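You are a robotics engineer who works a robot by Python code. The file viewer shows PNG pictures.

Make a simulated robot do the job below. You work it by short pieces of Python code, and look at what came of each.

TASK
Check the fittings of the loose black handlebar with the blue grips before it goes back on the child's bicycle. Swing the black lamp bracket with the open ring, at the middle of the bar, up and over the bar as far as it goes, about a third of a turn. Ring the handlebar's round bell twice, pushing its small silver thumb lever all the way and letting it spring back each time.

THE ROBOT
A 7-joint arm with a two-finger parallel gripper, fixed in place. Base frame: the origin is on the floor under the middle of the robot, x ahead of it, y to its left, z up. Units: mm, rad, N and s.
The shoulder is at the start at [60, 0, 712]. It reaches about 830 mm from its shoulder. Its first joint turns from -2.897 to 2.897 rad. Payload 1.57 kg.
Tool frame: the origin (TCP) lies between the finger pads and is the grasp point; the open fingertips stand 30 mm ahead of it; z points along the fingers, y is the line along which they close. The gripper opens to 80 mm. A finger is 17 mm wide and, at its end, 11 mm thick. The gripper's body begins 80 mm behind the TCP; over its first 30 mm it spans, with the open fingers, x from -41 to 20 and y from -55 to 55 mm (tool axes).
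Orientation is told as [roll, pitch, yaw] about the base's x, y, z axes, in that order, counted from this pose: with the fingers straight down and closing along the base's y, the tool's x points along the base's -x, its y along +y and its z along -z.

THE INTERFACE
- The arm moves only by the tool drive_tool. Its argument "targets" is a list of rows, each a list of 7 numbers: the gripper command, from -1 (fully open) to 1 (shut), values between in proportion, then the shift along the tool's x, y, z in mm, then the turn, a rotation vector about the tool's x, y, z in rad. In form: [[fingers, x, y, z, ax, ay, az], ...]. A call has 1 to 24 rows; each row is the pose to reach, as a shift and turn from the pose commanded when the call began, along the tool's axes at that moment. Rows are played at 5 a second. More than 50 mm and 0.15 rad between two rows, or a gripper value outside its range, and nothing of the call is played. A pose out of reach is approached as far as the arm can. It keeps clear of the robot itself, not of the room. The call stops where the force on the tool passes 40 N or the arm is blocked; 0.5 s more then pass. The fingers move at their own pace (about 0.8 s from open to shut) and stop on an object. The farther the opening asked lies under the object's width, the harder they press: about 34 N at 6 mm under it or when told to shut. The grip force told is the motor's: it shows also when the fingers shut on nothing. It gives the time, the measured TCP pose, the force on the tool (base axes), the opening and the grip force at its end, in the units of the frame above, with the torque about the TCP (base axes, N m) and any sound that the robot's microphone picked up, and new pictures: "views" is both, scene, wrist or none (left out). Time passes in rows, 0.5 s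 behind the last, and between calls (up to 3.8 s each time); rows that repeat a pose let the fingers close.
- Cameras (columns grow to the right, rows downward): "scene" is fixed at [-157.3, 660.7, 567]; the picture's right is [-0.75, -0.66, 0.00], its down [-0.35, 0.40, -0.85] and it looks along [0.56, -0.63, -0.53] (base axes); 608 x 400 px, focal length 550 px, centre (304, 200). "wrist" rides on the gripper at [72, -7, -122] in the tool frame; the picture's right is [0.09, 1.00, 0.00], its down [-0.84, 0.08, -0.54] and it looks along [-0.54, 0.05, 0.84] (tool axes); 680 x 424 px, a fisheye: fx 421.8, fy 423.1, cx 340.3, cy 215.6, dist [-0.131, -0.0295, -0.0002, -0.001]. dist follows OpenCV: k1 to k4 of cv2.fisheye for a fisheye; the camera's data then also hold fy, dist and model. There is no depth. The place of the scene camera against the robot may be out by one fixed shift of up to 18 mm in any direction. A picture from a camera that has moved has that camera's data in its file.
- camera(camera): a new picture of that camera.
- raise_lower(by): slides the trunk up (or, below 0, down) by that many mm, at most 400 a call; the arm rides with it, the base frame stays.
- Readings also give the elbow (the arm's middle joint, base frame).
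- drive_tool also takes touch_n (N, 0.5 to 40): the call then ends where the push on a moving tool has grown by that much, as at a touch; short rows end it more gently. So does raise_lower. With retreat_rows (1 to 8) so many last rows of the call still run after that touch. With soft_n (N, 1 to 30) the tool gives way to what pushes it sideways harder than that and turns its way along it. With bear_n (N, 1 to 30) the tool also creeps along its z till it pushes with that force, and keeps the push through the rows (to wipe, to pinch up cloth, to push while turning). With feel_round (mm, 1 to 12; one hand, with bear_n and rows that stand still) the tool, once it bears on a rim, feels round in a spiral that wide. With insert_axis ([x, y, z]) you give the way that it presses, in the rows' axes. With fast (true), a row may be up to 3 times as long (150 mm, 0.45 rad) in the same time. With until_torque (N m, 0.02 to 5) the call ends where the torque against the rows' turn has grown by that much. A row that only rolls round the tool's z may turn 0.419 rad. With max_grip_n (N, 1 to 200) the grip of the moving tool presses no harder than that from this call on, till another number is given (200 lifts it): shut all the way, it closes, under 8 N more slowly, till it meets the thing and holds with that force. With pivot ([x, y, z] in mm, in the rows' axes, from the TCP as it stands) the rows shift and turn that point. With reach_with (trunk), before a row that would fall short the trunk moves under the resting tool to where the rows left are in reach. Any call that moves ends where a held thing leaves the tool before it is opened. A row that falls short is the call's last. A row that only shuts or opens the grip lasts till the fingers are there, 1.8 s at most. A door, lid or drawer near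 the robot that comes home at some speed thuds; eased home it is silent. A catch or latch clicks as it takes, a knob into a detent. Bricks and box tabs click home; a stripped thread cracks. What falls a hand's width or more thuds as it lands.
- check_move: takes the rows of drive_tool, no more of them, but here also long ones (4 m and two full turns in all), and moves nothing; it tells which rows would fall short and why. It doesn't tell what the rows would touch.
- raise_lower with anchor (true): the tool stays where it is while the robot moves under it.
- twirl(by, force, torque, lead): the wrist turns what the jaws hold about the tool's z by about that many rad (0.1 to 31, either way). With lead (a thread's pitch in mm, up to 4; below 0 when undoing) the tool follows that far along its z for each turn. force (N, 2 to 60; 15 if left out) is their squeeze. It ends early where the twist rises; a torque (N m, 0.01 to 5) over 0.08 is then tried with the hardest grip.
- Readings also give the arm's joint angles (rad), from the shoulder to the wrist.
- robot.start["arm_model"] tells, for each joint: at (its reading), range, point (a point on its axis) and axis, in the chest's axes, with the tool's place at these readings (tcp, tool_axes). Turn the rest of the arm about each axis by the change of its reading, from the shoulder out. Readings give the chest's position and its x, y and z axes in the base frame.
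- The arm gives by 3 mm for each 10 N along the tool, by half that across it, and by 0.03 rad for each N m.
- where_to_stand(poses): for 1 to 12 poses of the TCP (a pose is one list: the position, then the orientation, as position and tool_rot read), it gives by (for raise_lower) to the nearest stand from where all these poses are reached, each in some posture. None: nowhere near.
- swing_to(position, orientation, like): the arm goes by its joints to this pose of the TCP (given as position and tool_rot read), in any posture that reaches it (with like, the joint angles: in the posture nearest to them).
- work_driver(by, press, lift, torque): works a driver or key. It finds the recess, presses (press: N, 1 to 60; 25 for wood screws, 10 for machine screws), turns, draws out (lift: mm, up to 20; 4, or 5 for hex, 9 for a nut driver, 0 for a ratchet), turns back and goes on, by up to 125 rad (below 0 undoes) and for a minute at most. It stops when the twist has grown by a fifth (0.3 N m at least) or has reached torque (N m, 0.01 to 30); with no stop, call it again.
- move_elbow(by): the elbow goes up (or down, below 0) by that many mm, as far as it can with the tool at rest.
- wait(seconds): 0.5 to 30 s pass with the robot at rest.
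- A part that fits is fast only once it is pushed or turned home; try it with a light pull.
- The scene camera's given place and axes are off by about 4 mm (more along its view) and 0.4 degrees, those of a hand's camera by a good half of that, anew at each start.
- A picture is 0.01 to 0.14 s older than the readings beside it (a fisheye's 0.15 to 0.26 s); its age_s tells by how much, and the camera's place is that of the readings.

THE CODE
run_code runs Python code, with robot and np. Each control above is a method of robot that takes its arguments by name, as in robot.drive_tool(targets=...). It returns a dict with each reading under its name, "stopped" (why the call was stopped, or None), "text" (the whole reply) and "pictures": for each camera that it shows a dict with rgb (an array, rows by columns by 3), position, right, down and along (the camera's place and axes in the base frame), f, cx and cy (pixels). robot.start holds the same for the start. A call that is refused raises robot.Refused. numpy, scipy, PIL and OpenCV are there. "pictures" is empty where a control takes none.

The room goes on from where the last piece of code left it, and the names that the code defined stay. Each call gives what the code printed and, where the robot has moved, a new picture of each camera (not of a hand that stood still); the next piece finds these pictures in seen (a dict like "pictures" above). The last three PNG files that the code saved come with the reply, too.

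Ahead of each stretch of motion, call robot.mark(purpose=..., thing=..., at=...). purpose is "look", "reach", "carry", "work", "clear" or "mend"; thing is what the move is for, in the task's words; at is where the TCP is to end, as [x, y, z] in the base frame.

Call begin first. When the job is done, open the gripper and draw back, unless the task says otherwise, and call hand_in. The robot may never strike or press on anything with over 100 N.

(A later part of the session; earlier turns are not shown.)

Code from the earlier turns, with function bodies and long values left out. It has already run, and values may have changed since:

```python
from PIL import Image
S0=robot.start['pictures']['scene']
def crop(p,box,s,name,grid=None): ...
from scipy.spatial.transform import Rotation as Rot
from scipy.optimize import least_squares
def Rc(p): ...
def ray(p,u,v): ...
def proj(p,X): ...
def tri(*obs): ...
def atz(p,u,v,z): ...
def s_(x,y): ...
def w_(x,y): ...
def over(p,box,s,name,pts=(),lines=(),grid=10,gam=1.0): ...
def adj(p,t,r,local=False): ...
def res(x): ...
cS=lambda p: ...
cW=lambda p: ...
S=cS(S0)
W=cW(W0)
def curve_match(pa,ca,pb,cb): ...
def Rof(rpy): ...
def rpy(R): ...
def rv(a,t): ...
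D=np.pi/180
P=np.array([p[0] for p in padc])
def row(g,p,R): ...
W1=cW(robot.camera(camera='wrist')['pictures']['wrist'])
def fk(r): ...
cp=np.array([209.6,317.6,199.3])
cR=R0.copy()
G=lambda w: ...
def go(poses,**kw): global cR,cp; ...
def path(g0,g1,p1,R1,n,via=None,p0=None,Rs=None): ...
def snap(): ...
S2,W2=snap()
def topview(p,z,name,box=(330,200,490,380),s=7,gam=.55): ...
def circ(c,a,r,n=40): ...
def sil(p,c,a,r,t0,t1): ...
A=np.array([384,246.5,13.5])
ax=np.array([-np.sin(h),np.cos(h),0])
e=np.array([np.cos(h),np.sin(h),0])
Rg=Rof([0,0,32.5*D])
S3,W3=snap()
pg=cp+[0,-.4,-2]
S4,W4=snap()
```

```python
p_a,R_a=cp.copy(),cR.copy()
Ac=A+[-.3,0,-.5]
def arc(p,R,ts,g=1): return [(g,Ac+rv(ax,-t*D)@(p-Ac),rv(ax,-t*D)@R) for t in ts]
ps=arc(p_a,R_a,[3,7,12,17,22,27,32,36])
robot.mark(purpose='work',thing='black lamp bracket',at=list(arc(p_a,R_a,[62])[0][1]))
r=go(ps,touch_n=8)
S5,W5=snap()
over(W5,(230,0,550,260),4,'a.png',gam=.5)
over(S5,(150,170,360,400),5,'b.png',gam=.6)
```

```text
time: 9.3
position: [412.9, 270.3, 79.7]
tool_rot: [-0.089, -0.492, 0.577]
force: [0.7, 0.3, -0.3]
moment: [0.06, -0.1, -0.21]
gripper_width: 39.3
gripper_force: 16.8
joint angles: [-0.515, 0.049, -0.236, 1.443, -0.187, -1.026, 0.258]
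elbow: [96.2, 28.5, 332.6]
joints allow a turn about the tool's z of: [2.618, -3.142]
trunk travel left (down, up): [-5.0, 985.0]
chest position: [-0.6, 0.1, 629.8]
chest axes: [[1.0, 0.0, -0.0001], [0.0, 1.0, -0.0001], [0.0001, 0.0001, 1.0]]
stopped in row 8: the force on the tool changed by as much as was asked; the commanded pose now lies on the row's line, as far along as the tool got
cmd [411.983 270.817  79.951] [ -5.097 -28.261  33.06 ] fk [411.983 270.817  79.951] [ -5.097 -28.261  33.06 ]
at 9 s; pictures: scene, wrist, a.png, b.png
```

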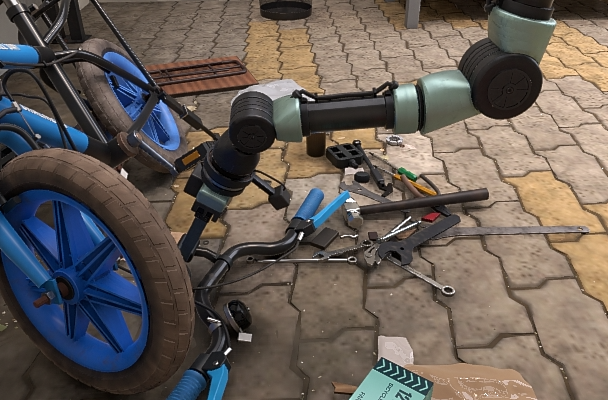

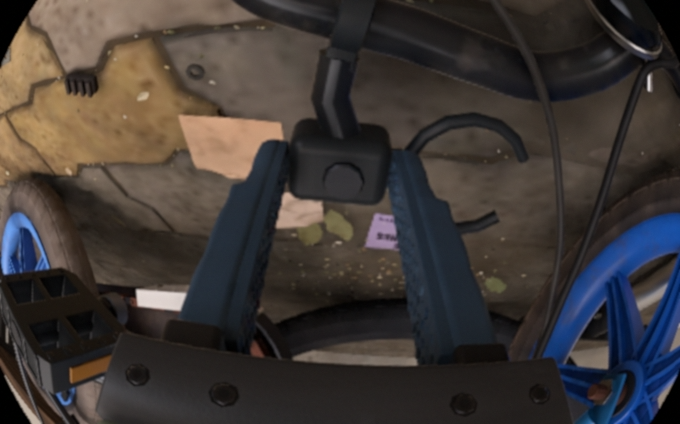

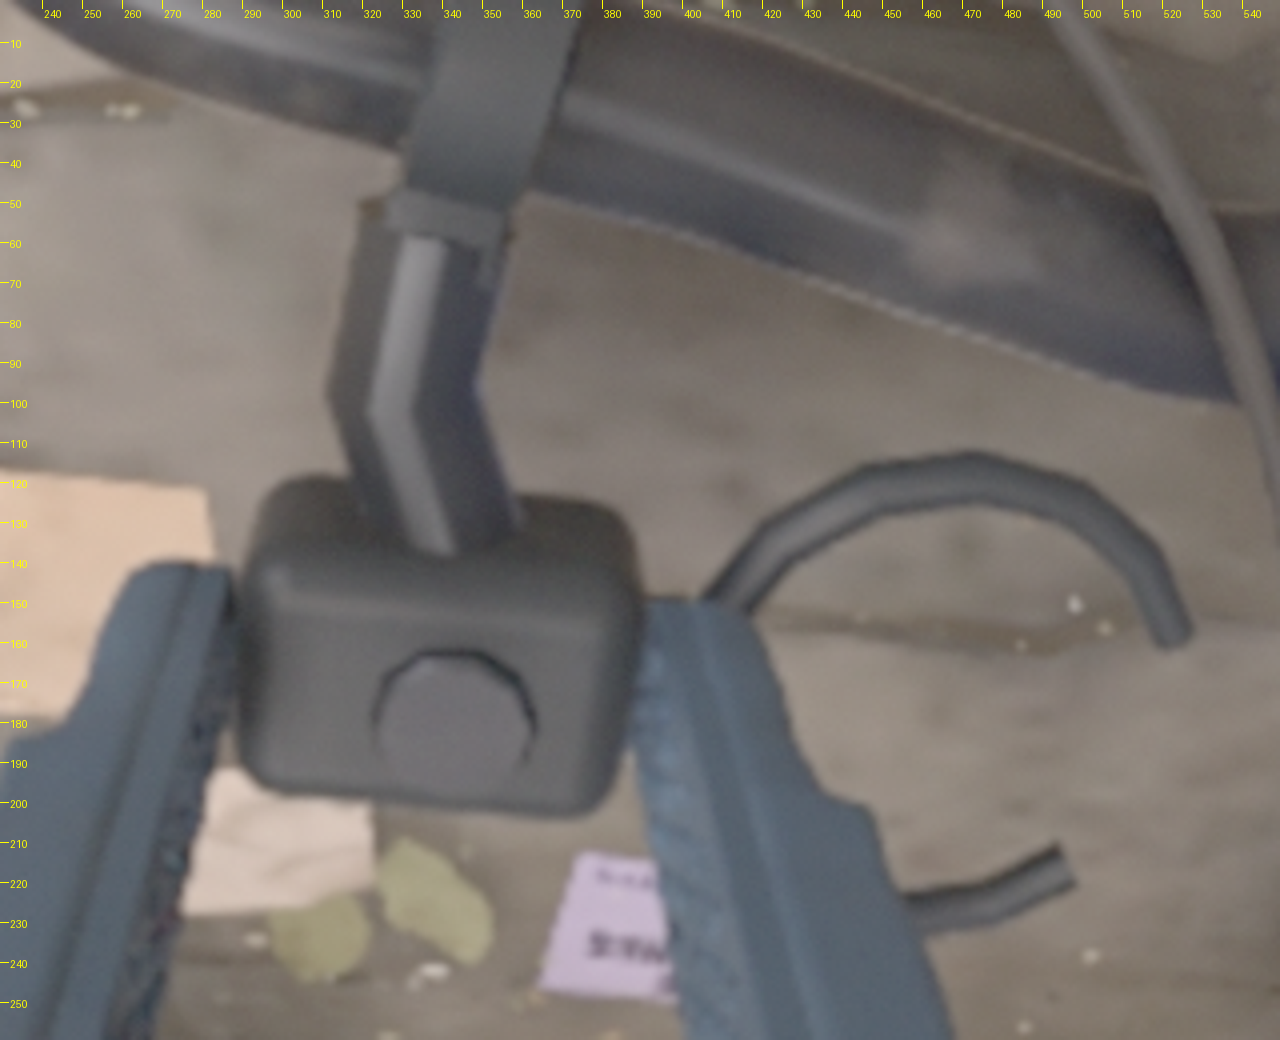

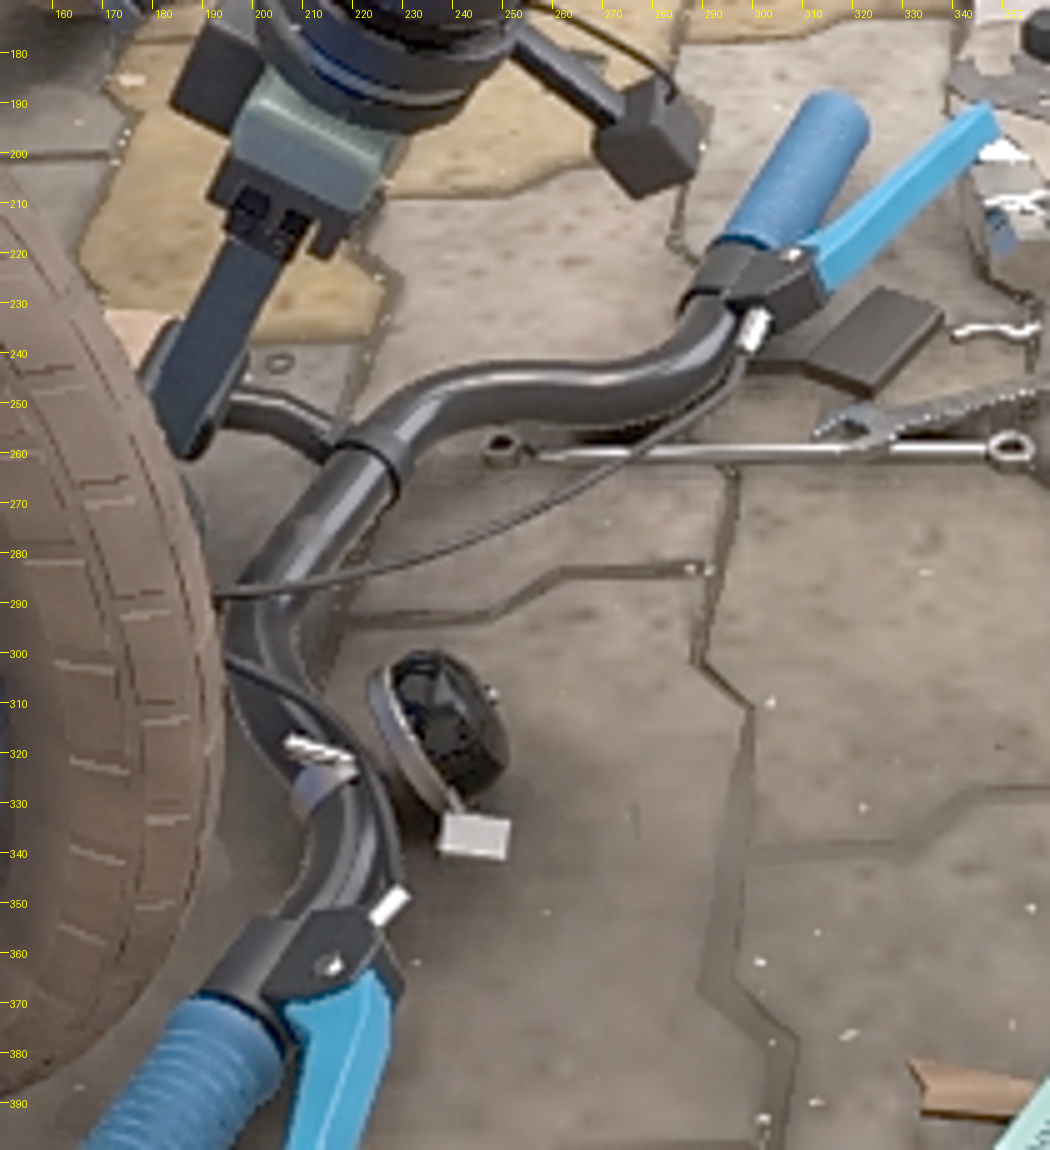

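```python
r5=r
F={'disc':[(W,288,256.5),(W1,280.5,306.5),(W2,337.5,150),(W3,341.7,174.5)],
 'rout':[(W,358.5,239),(W1,361.8,287),(W2,476,180.5),(W3,494,219)],
 'rin':[(W1,350,260),(W2,489.5,125),(W3,516,157)],
 'tab':[(W,265,221),(W1,252.5,268),(W2,325,48),(W3,340,48),(S,213.5,261.5)]}
FP={k:tri(*v) for k,v in F.items()};print(FP)
FP={k:v[0] for k,v in FP.items()}
def fitb(Wp,obs,x0,extra=()):
    def f(x):
        Q=rv(ax,-x[0]*D);o=[]
        for k,u in obs.items(): o+=list(proj(Wp,A+x[1:4]+Q@(FP[k]-A))[0]-u)
        for p,k,u in extra: o+=list(2*(proj(p,A+x[1:4]+Q@(FP[k]-A))[0]-u))
        return o
    s=least_squares(f,[x0,0,0,0]);print('angle, shift',s.x,'res',s.fun);return s.x
fitb(W4,{'disc':(343.7,178.5),'rout':(496.5,223.5),'rin':(519.5,162),'tab':(343,50)},0)
fitb(W5,{'disc':(343.3,180.5),'rout':(496,216),'rin':(523,160),'tab':(340,54)},25)
print('pad',tri((S5,244.5,336.7),(S,241.7,333.5))[1],atz(S5,244.5,336.7,22))
a=Image.fromarray(S0['rgb']).crop((150,170,360,400)).resize((840,920),Image.BICUBIC);b=Image.fromarray(S5['rgb']).crop((150,170,360,400)).resize((840,920),Image.BICUBIC)
c=Image.fromarray(S4['rgb']).crop((150,170,360,400)).resize((840,920),Image.BICUBIC)
im=Image.new('RGB',(1680,920));im.paste(Image.blend(a,c,.5),(0,0));im.paste(Image.blend(c,b,.5),(840,0));im.save('a.png')
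over(W5,(0,0,680,424),2,'b.png',[],sil(W5,A,ax,11.1,-10,70),gam=.6,grid=50)
```

```text
{'disc': (array([431.974, 280.991,  35.026]), [0.2, 0.6, 1.2, 0.8]), 'rout': (array([411.98 , 357.954,  18.595]), [0.3, 0.4, 0.6, 1.1]), 'rin': (array([382.512, 343.809,  15.464]), [0.4, 1.0, 0.7]), 'tab': (array([395.438, 252.2  ,  23.217]), [1.1, 0.5, 1.5, 1.0, 0.9])}
angle, shift [0.554 1.442 0.305 1.612] res [ 0.044  0.056  0.502  0.414  0.106 -1.349 -0.389  0.804]
angle, shift [19.621 -0.632 -1.097 10.492] res [-0.821  0.527  0.995  0.406 -0.415 -1.801  0.473  0.713]
pad [0.0, 0.0] [246.124 325.706  22.   ]
at 9 s; pictures: a.png, b.png
```

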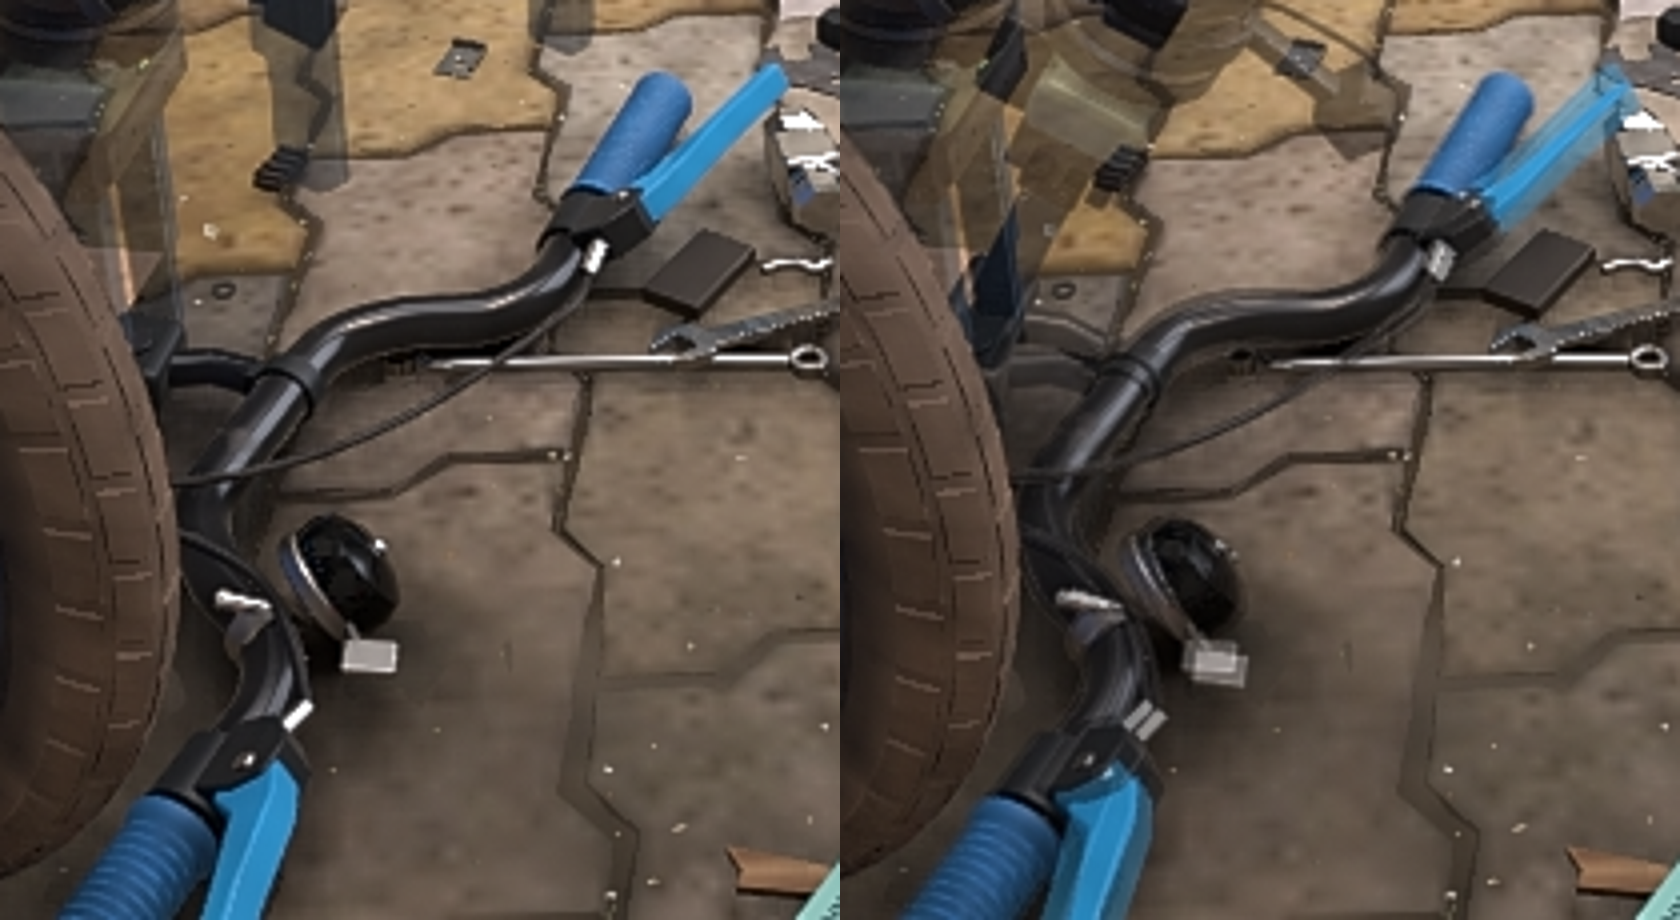

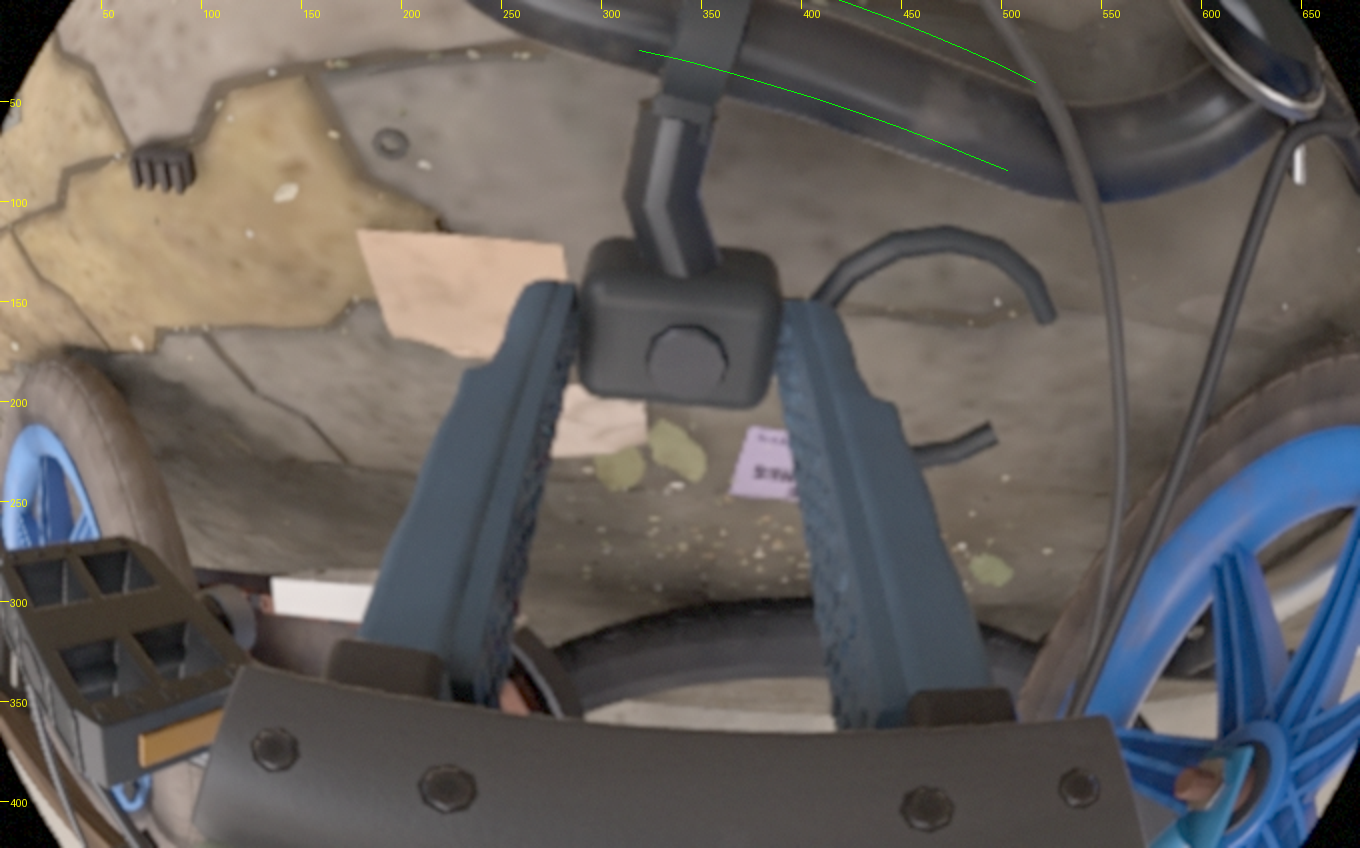

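```python
H=Ac+[-2,-1.4,9.5];th0=19.3
tip=cp+30*cR[:,2];rel=rv(ax,-th0*D).T@(tip-H)
print('tip in bracket frame',rel@e,rel@ax,rel[2],' was',(p_a-Ac)@e,(p_a-Ac)@ax,p_a[2]-30-Ac[2])
def hand(th,rel,s,c):
    Q=rv(ax,-th*D);R=Q@Rg@rv([0,1,0],-s*D);return c+Q@rel-30*R[:,2],R
p0,Rn=hand(th0,rel,9.4,H);dw=Rot.from_matrix(cR@Rn.T).as_rotvec();print(p0-cp,dw/D)
ps=[(1,cp,cR)]
for th in(22,26,30,34,38,42,46,49):
    k=min(1,(th-th0)/20);c=H+(Ac+[0,0,-1.5]-H)*k
    p,R=hand(th,rel,9.4,c);t=p+30*R[:,2];R=Rot.from_rotvec(dw*(1-k)).as_matrix()@R
    ps.append((1,t-30*R[:,2],R))
print(ps[-1][1],'cam',ps[-1][1]+ps[-1][2]@[105,-7,-135])
print(robot.check_move(targets=[row(*q) for q in ps])['text'])
robot.mark(purpose='work',thing='black lamp bracket',at=list(ps[-1][1]))
r=go(ps,max_grip_n=200,touch_n=18)
S6,W6=snap()
over(W6,(230,0,550,260),4,'a.png',[],sil(W6,A,ax,11.1,-10,70),gam=.5)
over(S6,(150,170,360,400),5,'b.png',[P],sil(S6,A,ax,11.1,-10,70),gam=.6)
```

```text
tip in bracket frame 59.36352028545967 13.052939267969164 12.196068372537724  was 57.242366940717616 12.167227581673691 11.299999999999997
[ 0.329 -0.634  0.025] [-0.753 -0.44  -1.255]
[383.212 259.332  80.091] cam [238.568 169.204  64.148]
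every row is in reach
time: 11.5
position: [385.7, 260.0, 84.4]
tool_rot: [-0.258, -1.005, 0.713]
force: [4.5, 5.2, 2.4]
moment: [0.21, -0.22, -0.43]
gripper_width: 39.2
gripper_force: 33.6
joint angles: [-0.396, -0.239, -0.351, 1.447, -1.033, -0.379, 0.942]
elbow: [16.9, -7.1, 333.7]
joints allow a turn about the tool's z of: [5.76, -4.189]
trunk travel left (down, up): [-5.0, 985.0]
chest position: [-0.7, -0.0, 629.9]
chest axes: [[1.0, 0.0, 0.0004], [0.0, 1.0, 0.0004], [-0.0004, -0.0004, 1.0]]
cmd [383.212 259.332  80.091] [-15.304 -56.934  41.684] fk [386.102 259.719  84.138] [-14.811 -57.467  40.807]
at 11 s; pictures: scene, wrist, a.png, b.png
```

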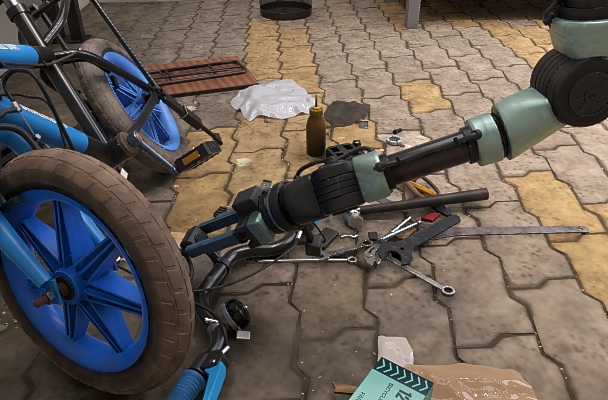

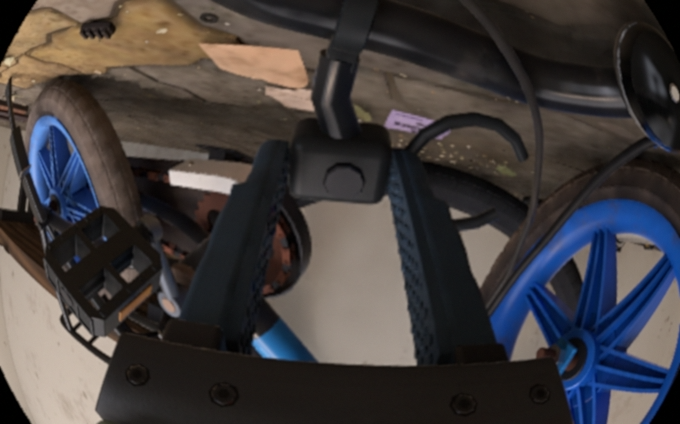

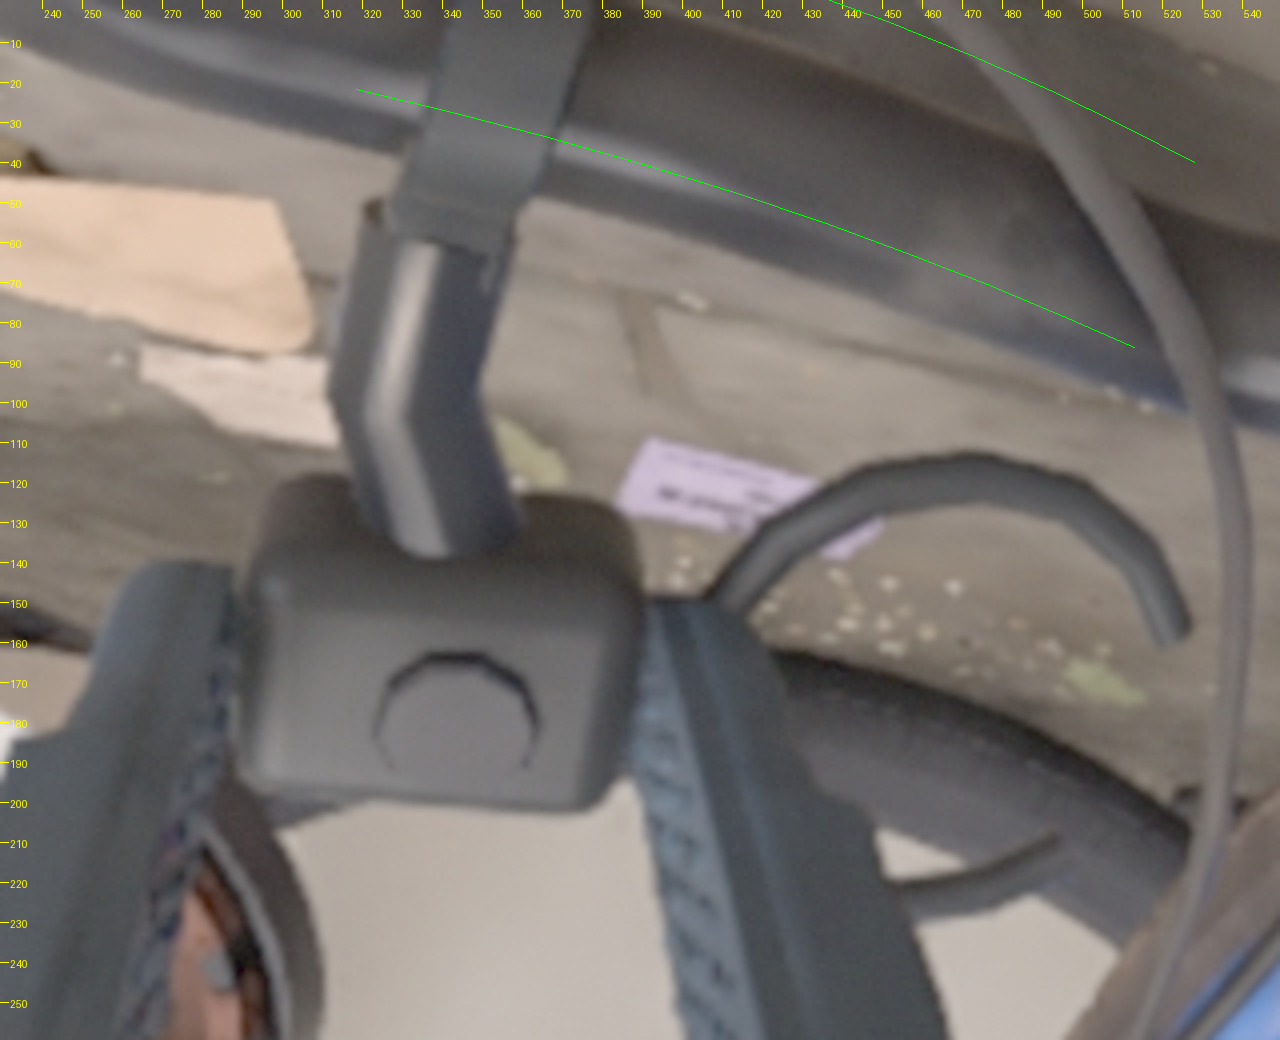

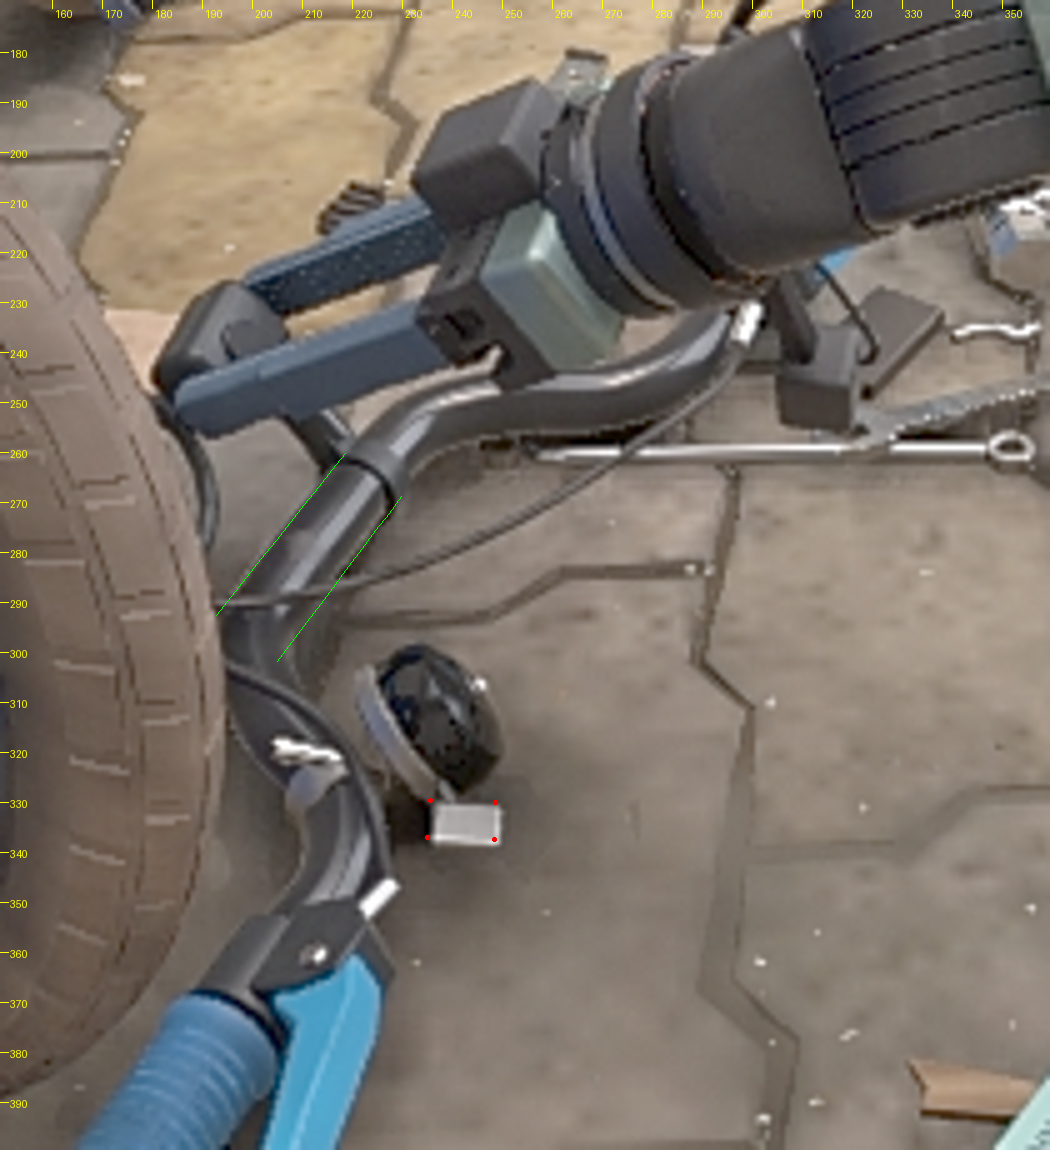

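```python
x6=fitb(W6,{'disc':(343.5,181),'rout':(495.5,213.5),'rin':(523,159),'tab':(340,55.5)},48)
print('fork');curve_match(W,[(444,305),(444,330),(444,360)],W2,[(676,330),(660,362),(645,392),(630,422)])
print('axle',tri((W,421,288),(W6,541,354),(W5,592,392)))
print('downtube');curve_match(W6,[(268,336),(295,358)],S,[(100,148),(85,143),(40,125),(0,108)])
print('pedal',tri((W5,90,368),(W6,140,298),(S,190,158)))
er=-Rg[:,0];B=np.array([432.5,279.5,0]) # face's outward direction, block centre
def hand2(th,phi,u,z,c,dy=0):
    return hand(th,B+er*u+Rg[:,1]*dy+[0,0,z]-A,-phi,c)
for phi in(58,62,66):
    p,R=hand2(46,phi,-7,31,Ac);print(phi,p,'wrist',p-225*R[:,2],robot.check_move(targets=[row(0,p,R)]+[row(0,*hand2(t,phi,-7,31,Ac)) for t in(80,110,126)])['text'])
    p,R=hand2(126,phi,-7,31,Ac);print('  cam',p+R@[105,-7,-135])
```

```text
angle, shift [47.646  2.229  0.246  5.911] res [-0.827  1.074  0.663  0.221 -0.417 -1.948  0.688  0.404]
fork
(444, 305) [668.06 345.88] [375.833 422.964 156.715] [0.0, 0.0]
(444, 330) [645. 392.] [397.169 427.206 166.63 ] [0.0, 0.0]
(444, 360) [630. 422.] [413.543 429.886 180.92 ] [5.9, 5.9]
axle (array([371.693, 403.202, 141.59 ]), [0.8, 1.5, 2.0])
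downtube
(268, 336) [ 98.421 147.474] [549.946 319.113 194.303] [0.0, 0.0]
(295, 358) [ 41.692 125.677] [595.43  372.12  233.367] [0.0, 0.0]
pedal (array([485.051, 207.122, 155.948]), [1.5, 0.9, 0.6])
58 [404.002 272.174  90.382] wrist [431.918 322.302 307.944] every row is in reach
  cam [156.547 179.382   7.73 ]
62 [405.807 273.1    89.862] wrist [447.258 330.17  303.52 ] every row is in reach
  cam [153.951 180.842  21.052]
66 [407.585 273.989  89.203] wrist [462.369 337.722 297.917] would fall short: row 1 (row 1: the arm is stretched; short by 2.0 mm and 0.087 rad; another posture of the arm reaches the last pose; with reach_with the robot looks for a place from which the rows are in reach)
  cam [152.264 182.564  34.489]
at 11 s; pictures: scene, wrist
```

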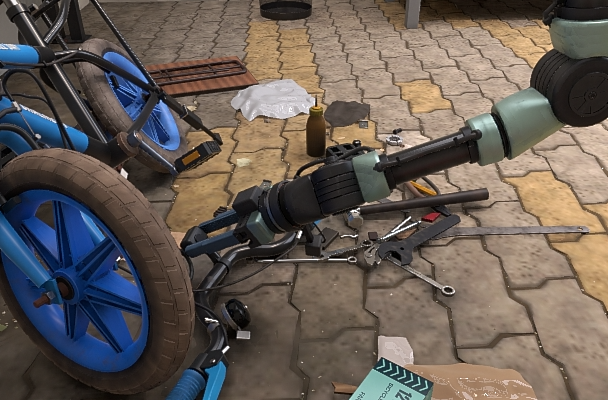

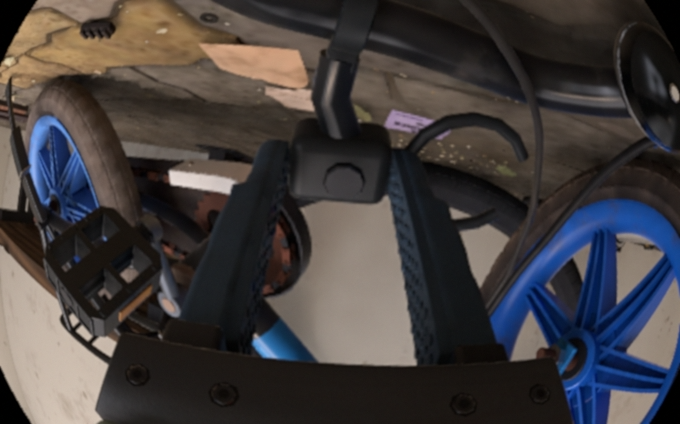

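```python
print('now',(rel+A-B)@er,(rel+A-B)@Rg[:,1])
c2=Ac+[.5,0,0];ps=[(G(48),cp+[1,0,1.5],cR)]
phis=[-5,2,10,18,26,34,42,50,57,61,63]
for i,phi in enumerate(phis):
    k=(phi+9.4)/72.4;th=49+(45-49)*min(1,k*1.5)
    ph=phi
    ps.append((G(48),*hand2(th,ph,2-9*k,26.5-1.5*k+8.5*abs(np.sin(ph*D)),c2)))
print([round(Rot.from_matrix(a[2].T@b[2]).magnitude(),3) for a,b in zip(ps,ps[1:])])
ps=[ps[0]]
for t in np.linspace(0,1,13)[1:]:
    k=.6*t+.4*t*t*(3-2*t);ph=-9.4+72.4*k;th=49-4*min(1,k*1.5)
    ps.append((G(48),*hand2(th,ph,2-9*k,26.5-1.5*k+8.5*abs(np.sin(ph*D)),c2)))
print(robot.check_move(targets=[row(*q) for q in ps])['text'])
robot.mark(purpose='reach',thing='black lamp bracket',at=list(ps[-1][1]))
r=go(ps)
S7,W7=snap()
over(W7,(200,0,560,280),4,'a.png',[],sil(W7,A,ax,11.1,-10,70),gam=.5)
over(S7,(140,170,300,340),6,'b.png',[P],sil(S7,A,ax,11.1,-10,70),gam=.6)
```

```text
now 2.128091248416148 -0.286860365358022
[0.083, 0.132, 0.151, 0.151, 0.151, 0.151, 0.147, 0.14, 0.122, 0.07, 0.035]
every row is in reach
time: 14.6
position: [406.5, 273.3, 92.2]
tool_rot: [-0.142, 0.283, 0.484]
force: [-0.2, -0.1, 0.2]
moment: [0.01, -0.03, 0.01]
gripper_width: 48.2
gripper_force: 0.0
joint angles: [-0.682, 0.902, -0.213, 0.197, 0.117, -1.401, 0.248]
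elbow: [251.4, 165.1, 470.0]
joints allow a turn about the tool's z of: [2.793, -3.316]
trunk travel left (down, up): [-5.0, 985.0]
chest position: [0.5, -0.3, 631.2]
chest axes: [[1.0, 0.0, 0.0], [0.0, 1.0, 0.0], [0.0, 0.0, 1.0]]
cmd [406.96  273.407  90.273] [-8.173 18.356 26.737] fk [405.464 272.43   90.384] [-8.065 16.084 27.687]
at 15 s; pictures: scene, wrist, a.png, b.png
```

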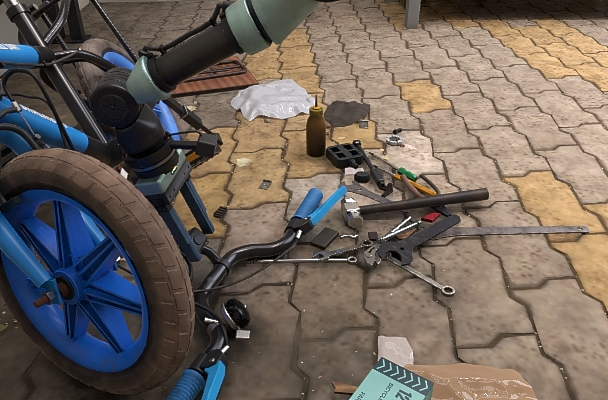

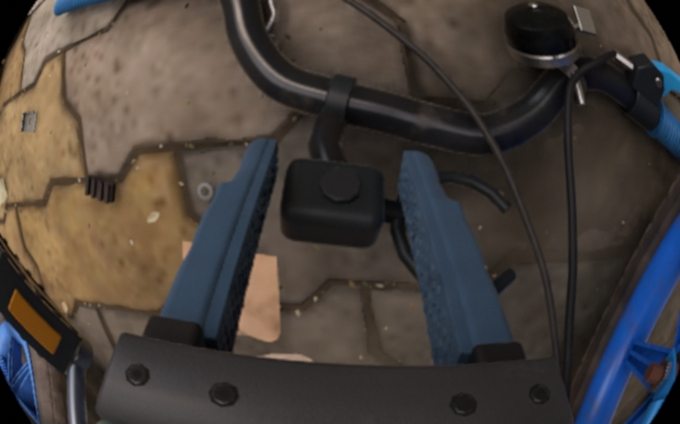

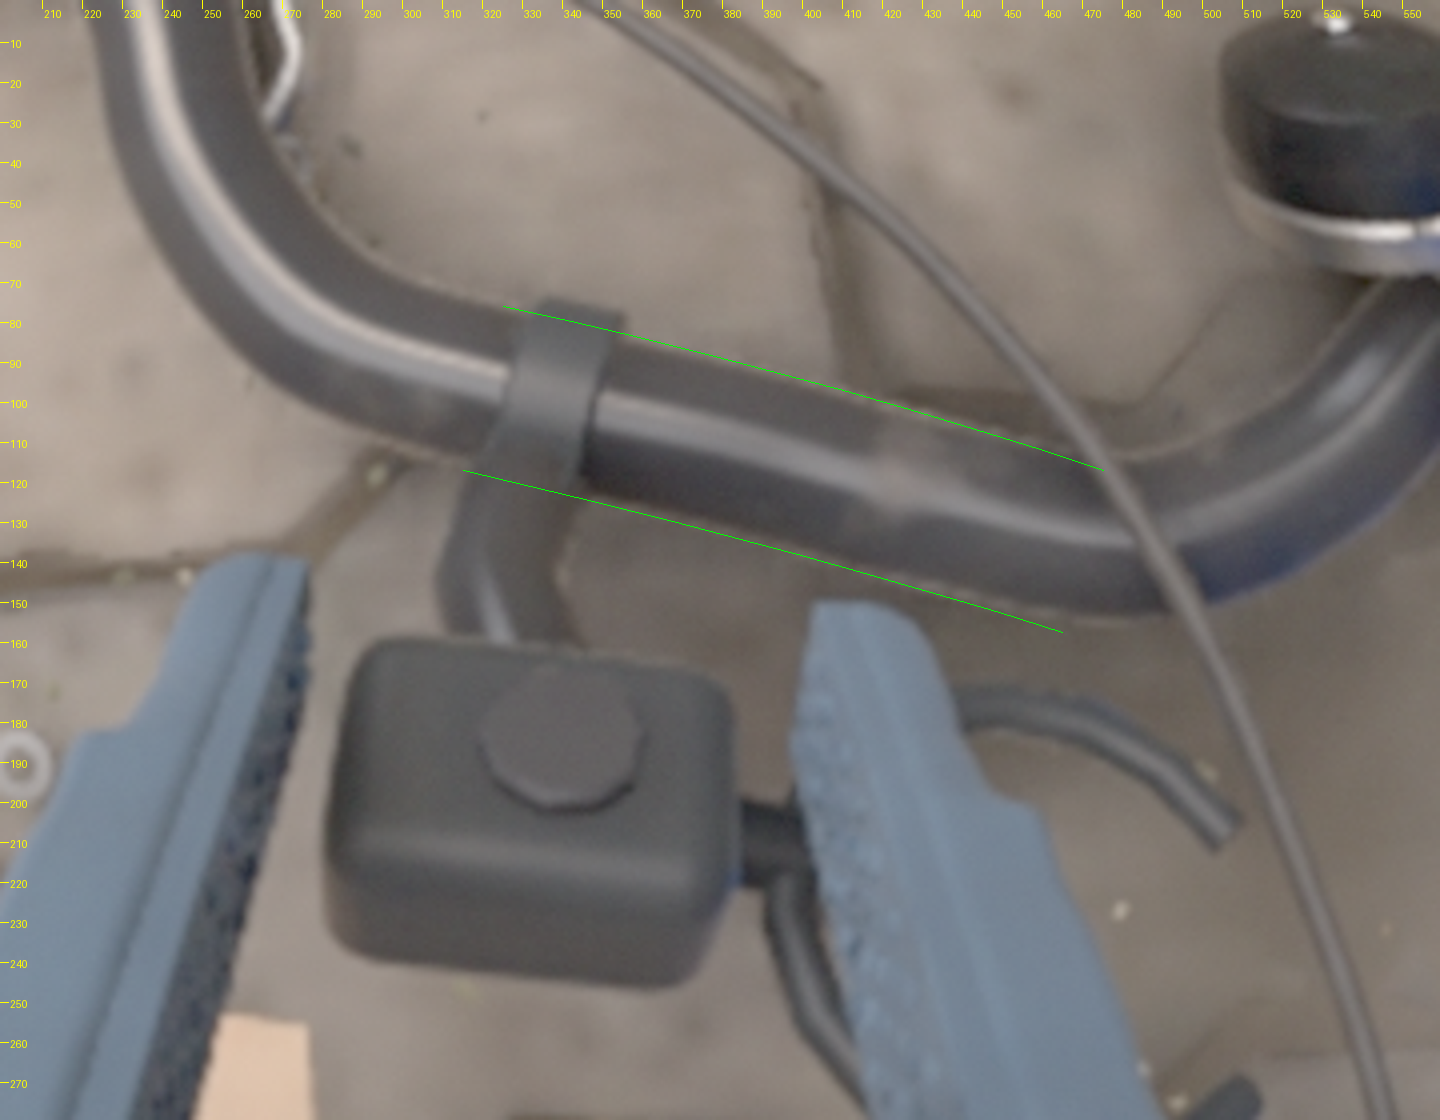

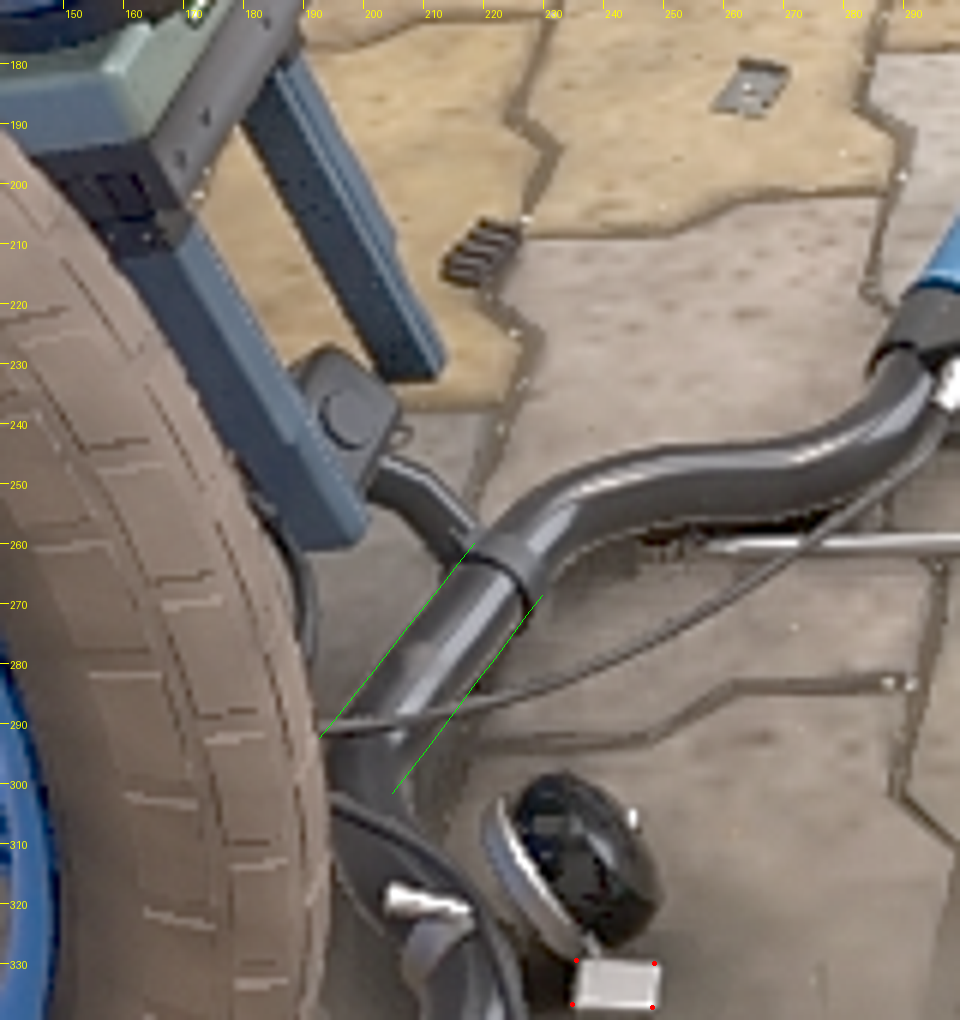

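```python
r7=r
FP['stub']=np.array([420.3,298.5,19]);
x7=fitb(W7,{'disc':(339.7,183),'rout':(511,271),'rin':(507,208)},45)
x7b=fitb(W7,{'disc':(339.7,183),'rout':(511,271),'rin':(507,208)},45,[(S7,'disc',(197.3,239))])
def inbr(r,x):
    p=np.array(r['position']);R=Rof(r['tool_rot']);Q=rv(ax,-x[0]*D)
    for a in(-8.5,0,8.5):
        q=A+Q.T@(p+R@[a,0,30]-A-x[1:4])-B;print(a,'u %.1f y %.1f z %.1f'%(q@er,q@Rg[:,1],q[2]))
    print(Rot.from_matrix(Rg.T@Q.T@R).as_rotvec()/D)
inbr(r,x7);inbr(r,x7b)
Q=rv(ax,-x7b[0]*D)
def blk(x):
    Q=rv(ax,-x[0]*D);L=[]
    for y in(-19.5,19.5):
        L.append(np.array([A+x[1:4]+Q@(B+er*u+Rg[:,1]*y+[0,0,z+u*.08]-A) for u,z in((-13,3),(13,3),(13,34),(-13,34),(-13,3))]))
    return L
over(W7,(230,100,470,280),5,'a.png',[],blk(x7b),gam=.5)
over(S7,(165,205,245,285),11,'b.png',[],blk(x7b),gam=.6)
```

```text
angle, shift [44.363  2.073  0.161  5.282] res [ 0.071 -0.215 -0.395  0.136  0.333  0.097]
angle, shift [44.767  2.448  0.489  4.078] res [ 0.76  -0.446 -0.677 -0.36  -0.123  0.198 -0.909 -0.923]
-8.5 u -6.5 y 1.4 z 23.6
0 u -10.8 y 1.3 z 30.9
8.5 u -15.0 y 1.2 z 38.3
[-0.003 60.121 -0.646]
-8.5 u -6.0 y 1.1 z 24.4
0 u -10.2 y 1.0 z 31.8
8.5 u -14.4 y 1.0 z 39.2
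[-0.075 60.517 -0.687]
at 15 s; pictures: a.png, b.png
```

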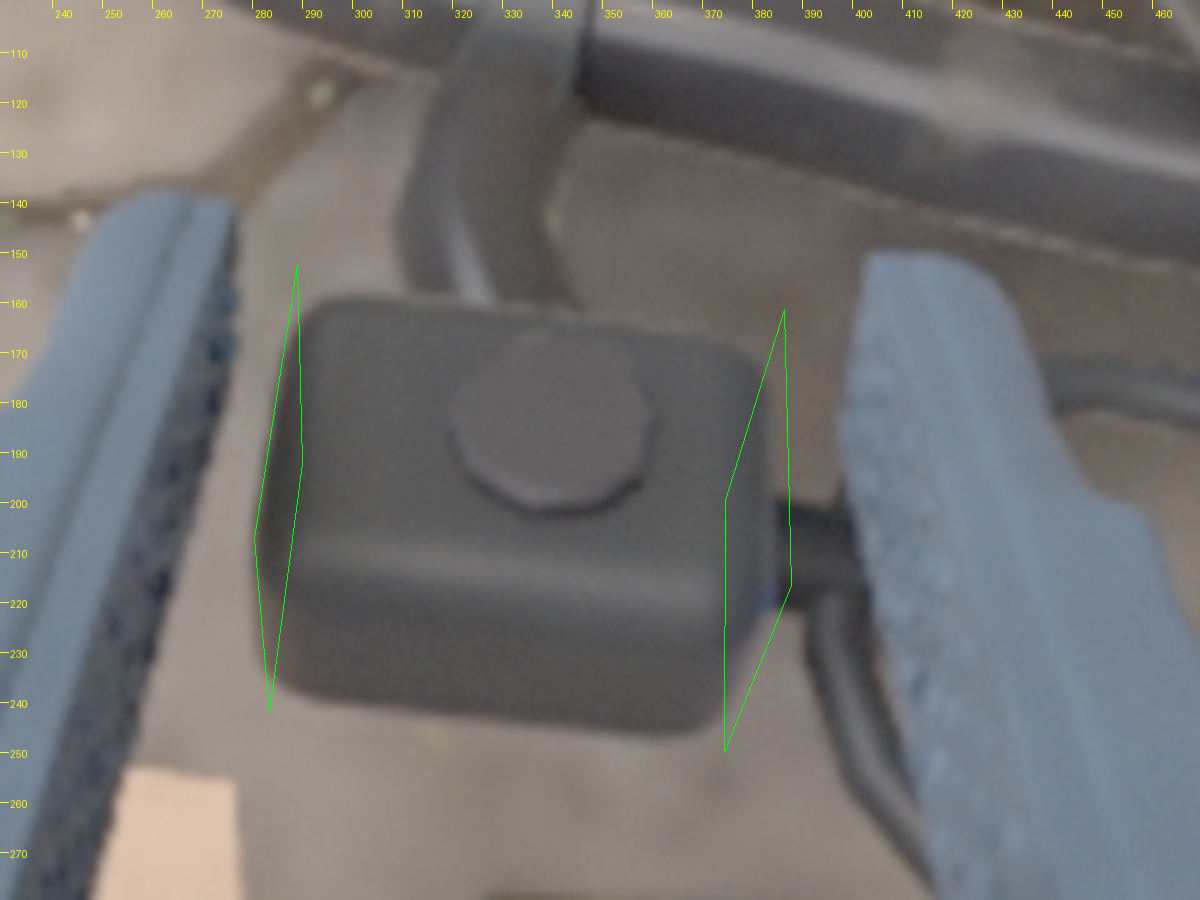

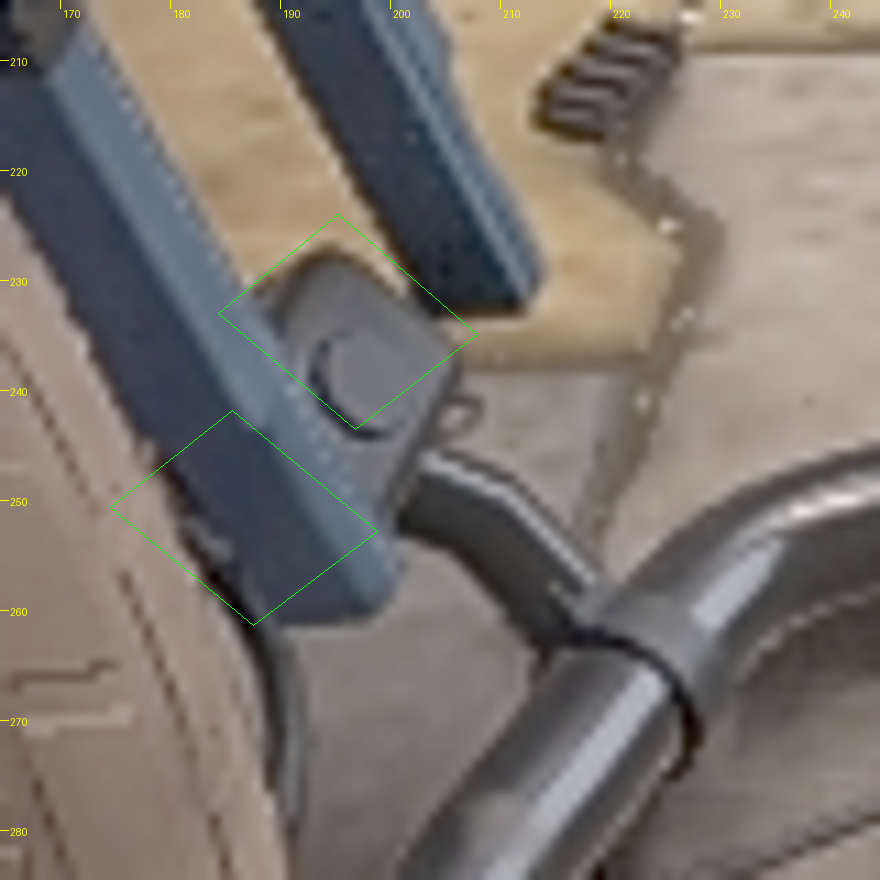

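```python
pf,Rf=fk(r7)
R=Rf@rv([0,1,0],-0.6*D);p=pf+Rf@[-2.6,-.8,0]
robot.mark(purpose='reach',thing='black lamp bracket',at=list(p))
r=go([(G(48),p,R),(1,p,R),(1,p,R)],max_grip_n=200)
S8,W8=snap();r8=r
over(W8,(200,60,560,300),4,'a.png',[],sil(W8,A,ax,11.1,-10,70),gam=.5)
over(S8,(140,170,300,340),5,'b.png',[P],sil(S8,A,ax,11.1,-10,70),gam=.6)
```

```text
time: 15.6
position: [407.9, 271.7, 92.3]
tool_rot: [-0.132, 0.232, 0.488]
force: [1.7, 0.8, 1.0]
mean force: [2.27, 0.73, 1.16]
moment: [0.32, 0.02, -0.23]
gripper_width: 39.6
gripper_force: 33.7
joint angles: [-0.628, 0.716, -0.229, 0.574, 0.091, -1.538, 0.265]
elbow: [231.9, 135.0, 424.3]
joints allow a turn about the tool's z of: [2.793, -3.316]
trunk travel left (down, up): [-5.0, 985.0]
chest position: [0.4, -1.1, 628.7]
chest axes: [[1.0, 0.0, 0.0002], [0.0, 1.0, 0.0002], [-0.0002, -0.0002, 1.0]]
cmd [408.072 272.904  89.772] [-8.041 15.49  27.774] fk [407.612 272.369  89.927] [-7.493 13.288 27.916]
at 16 s; pictures: scene, wrist, a.png, b.png
```

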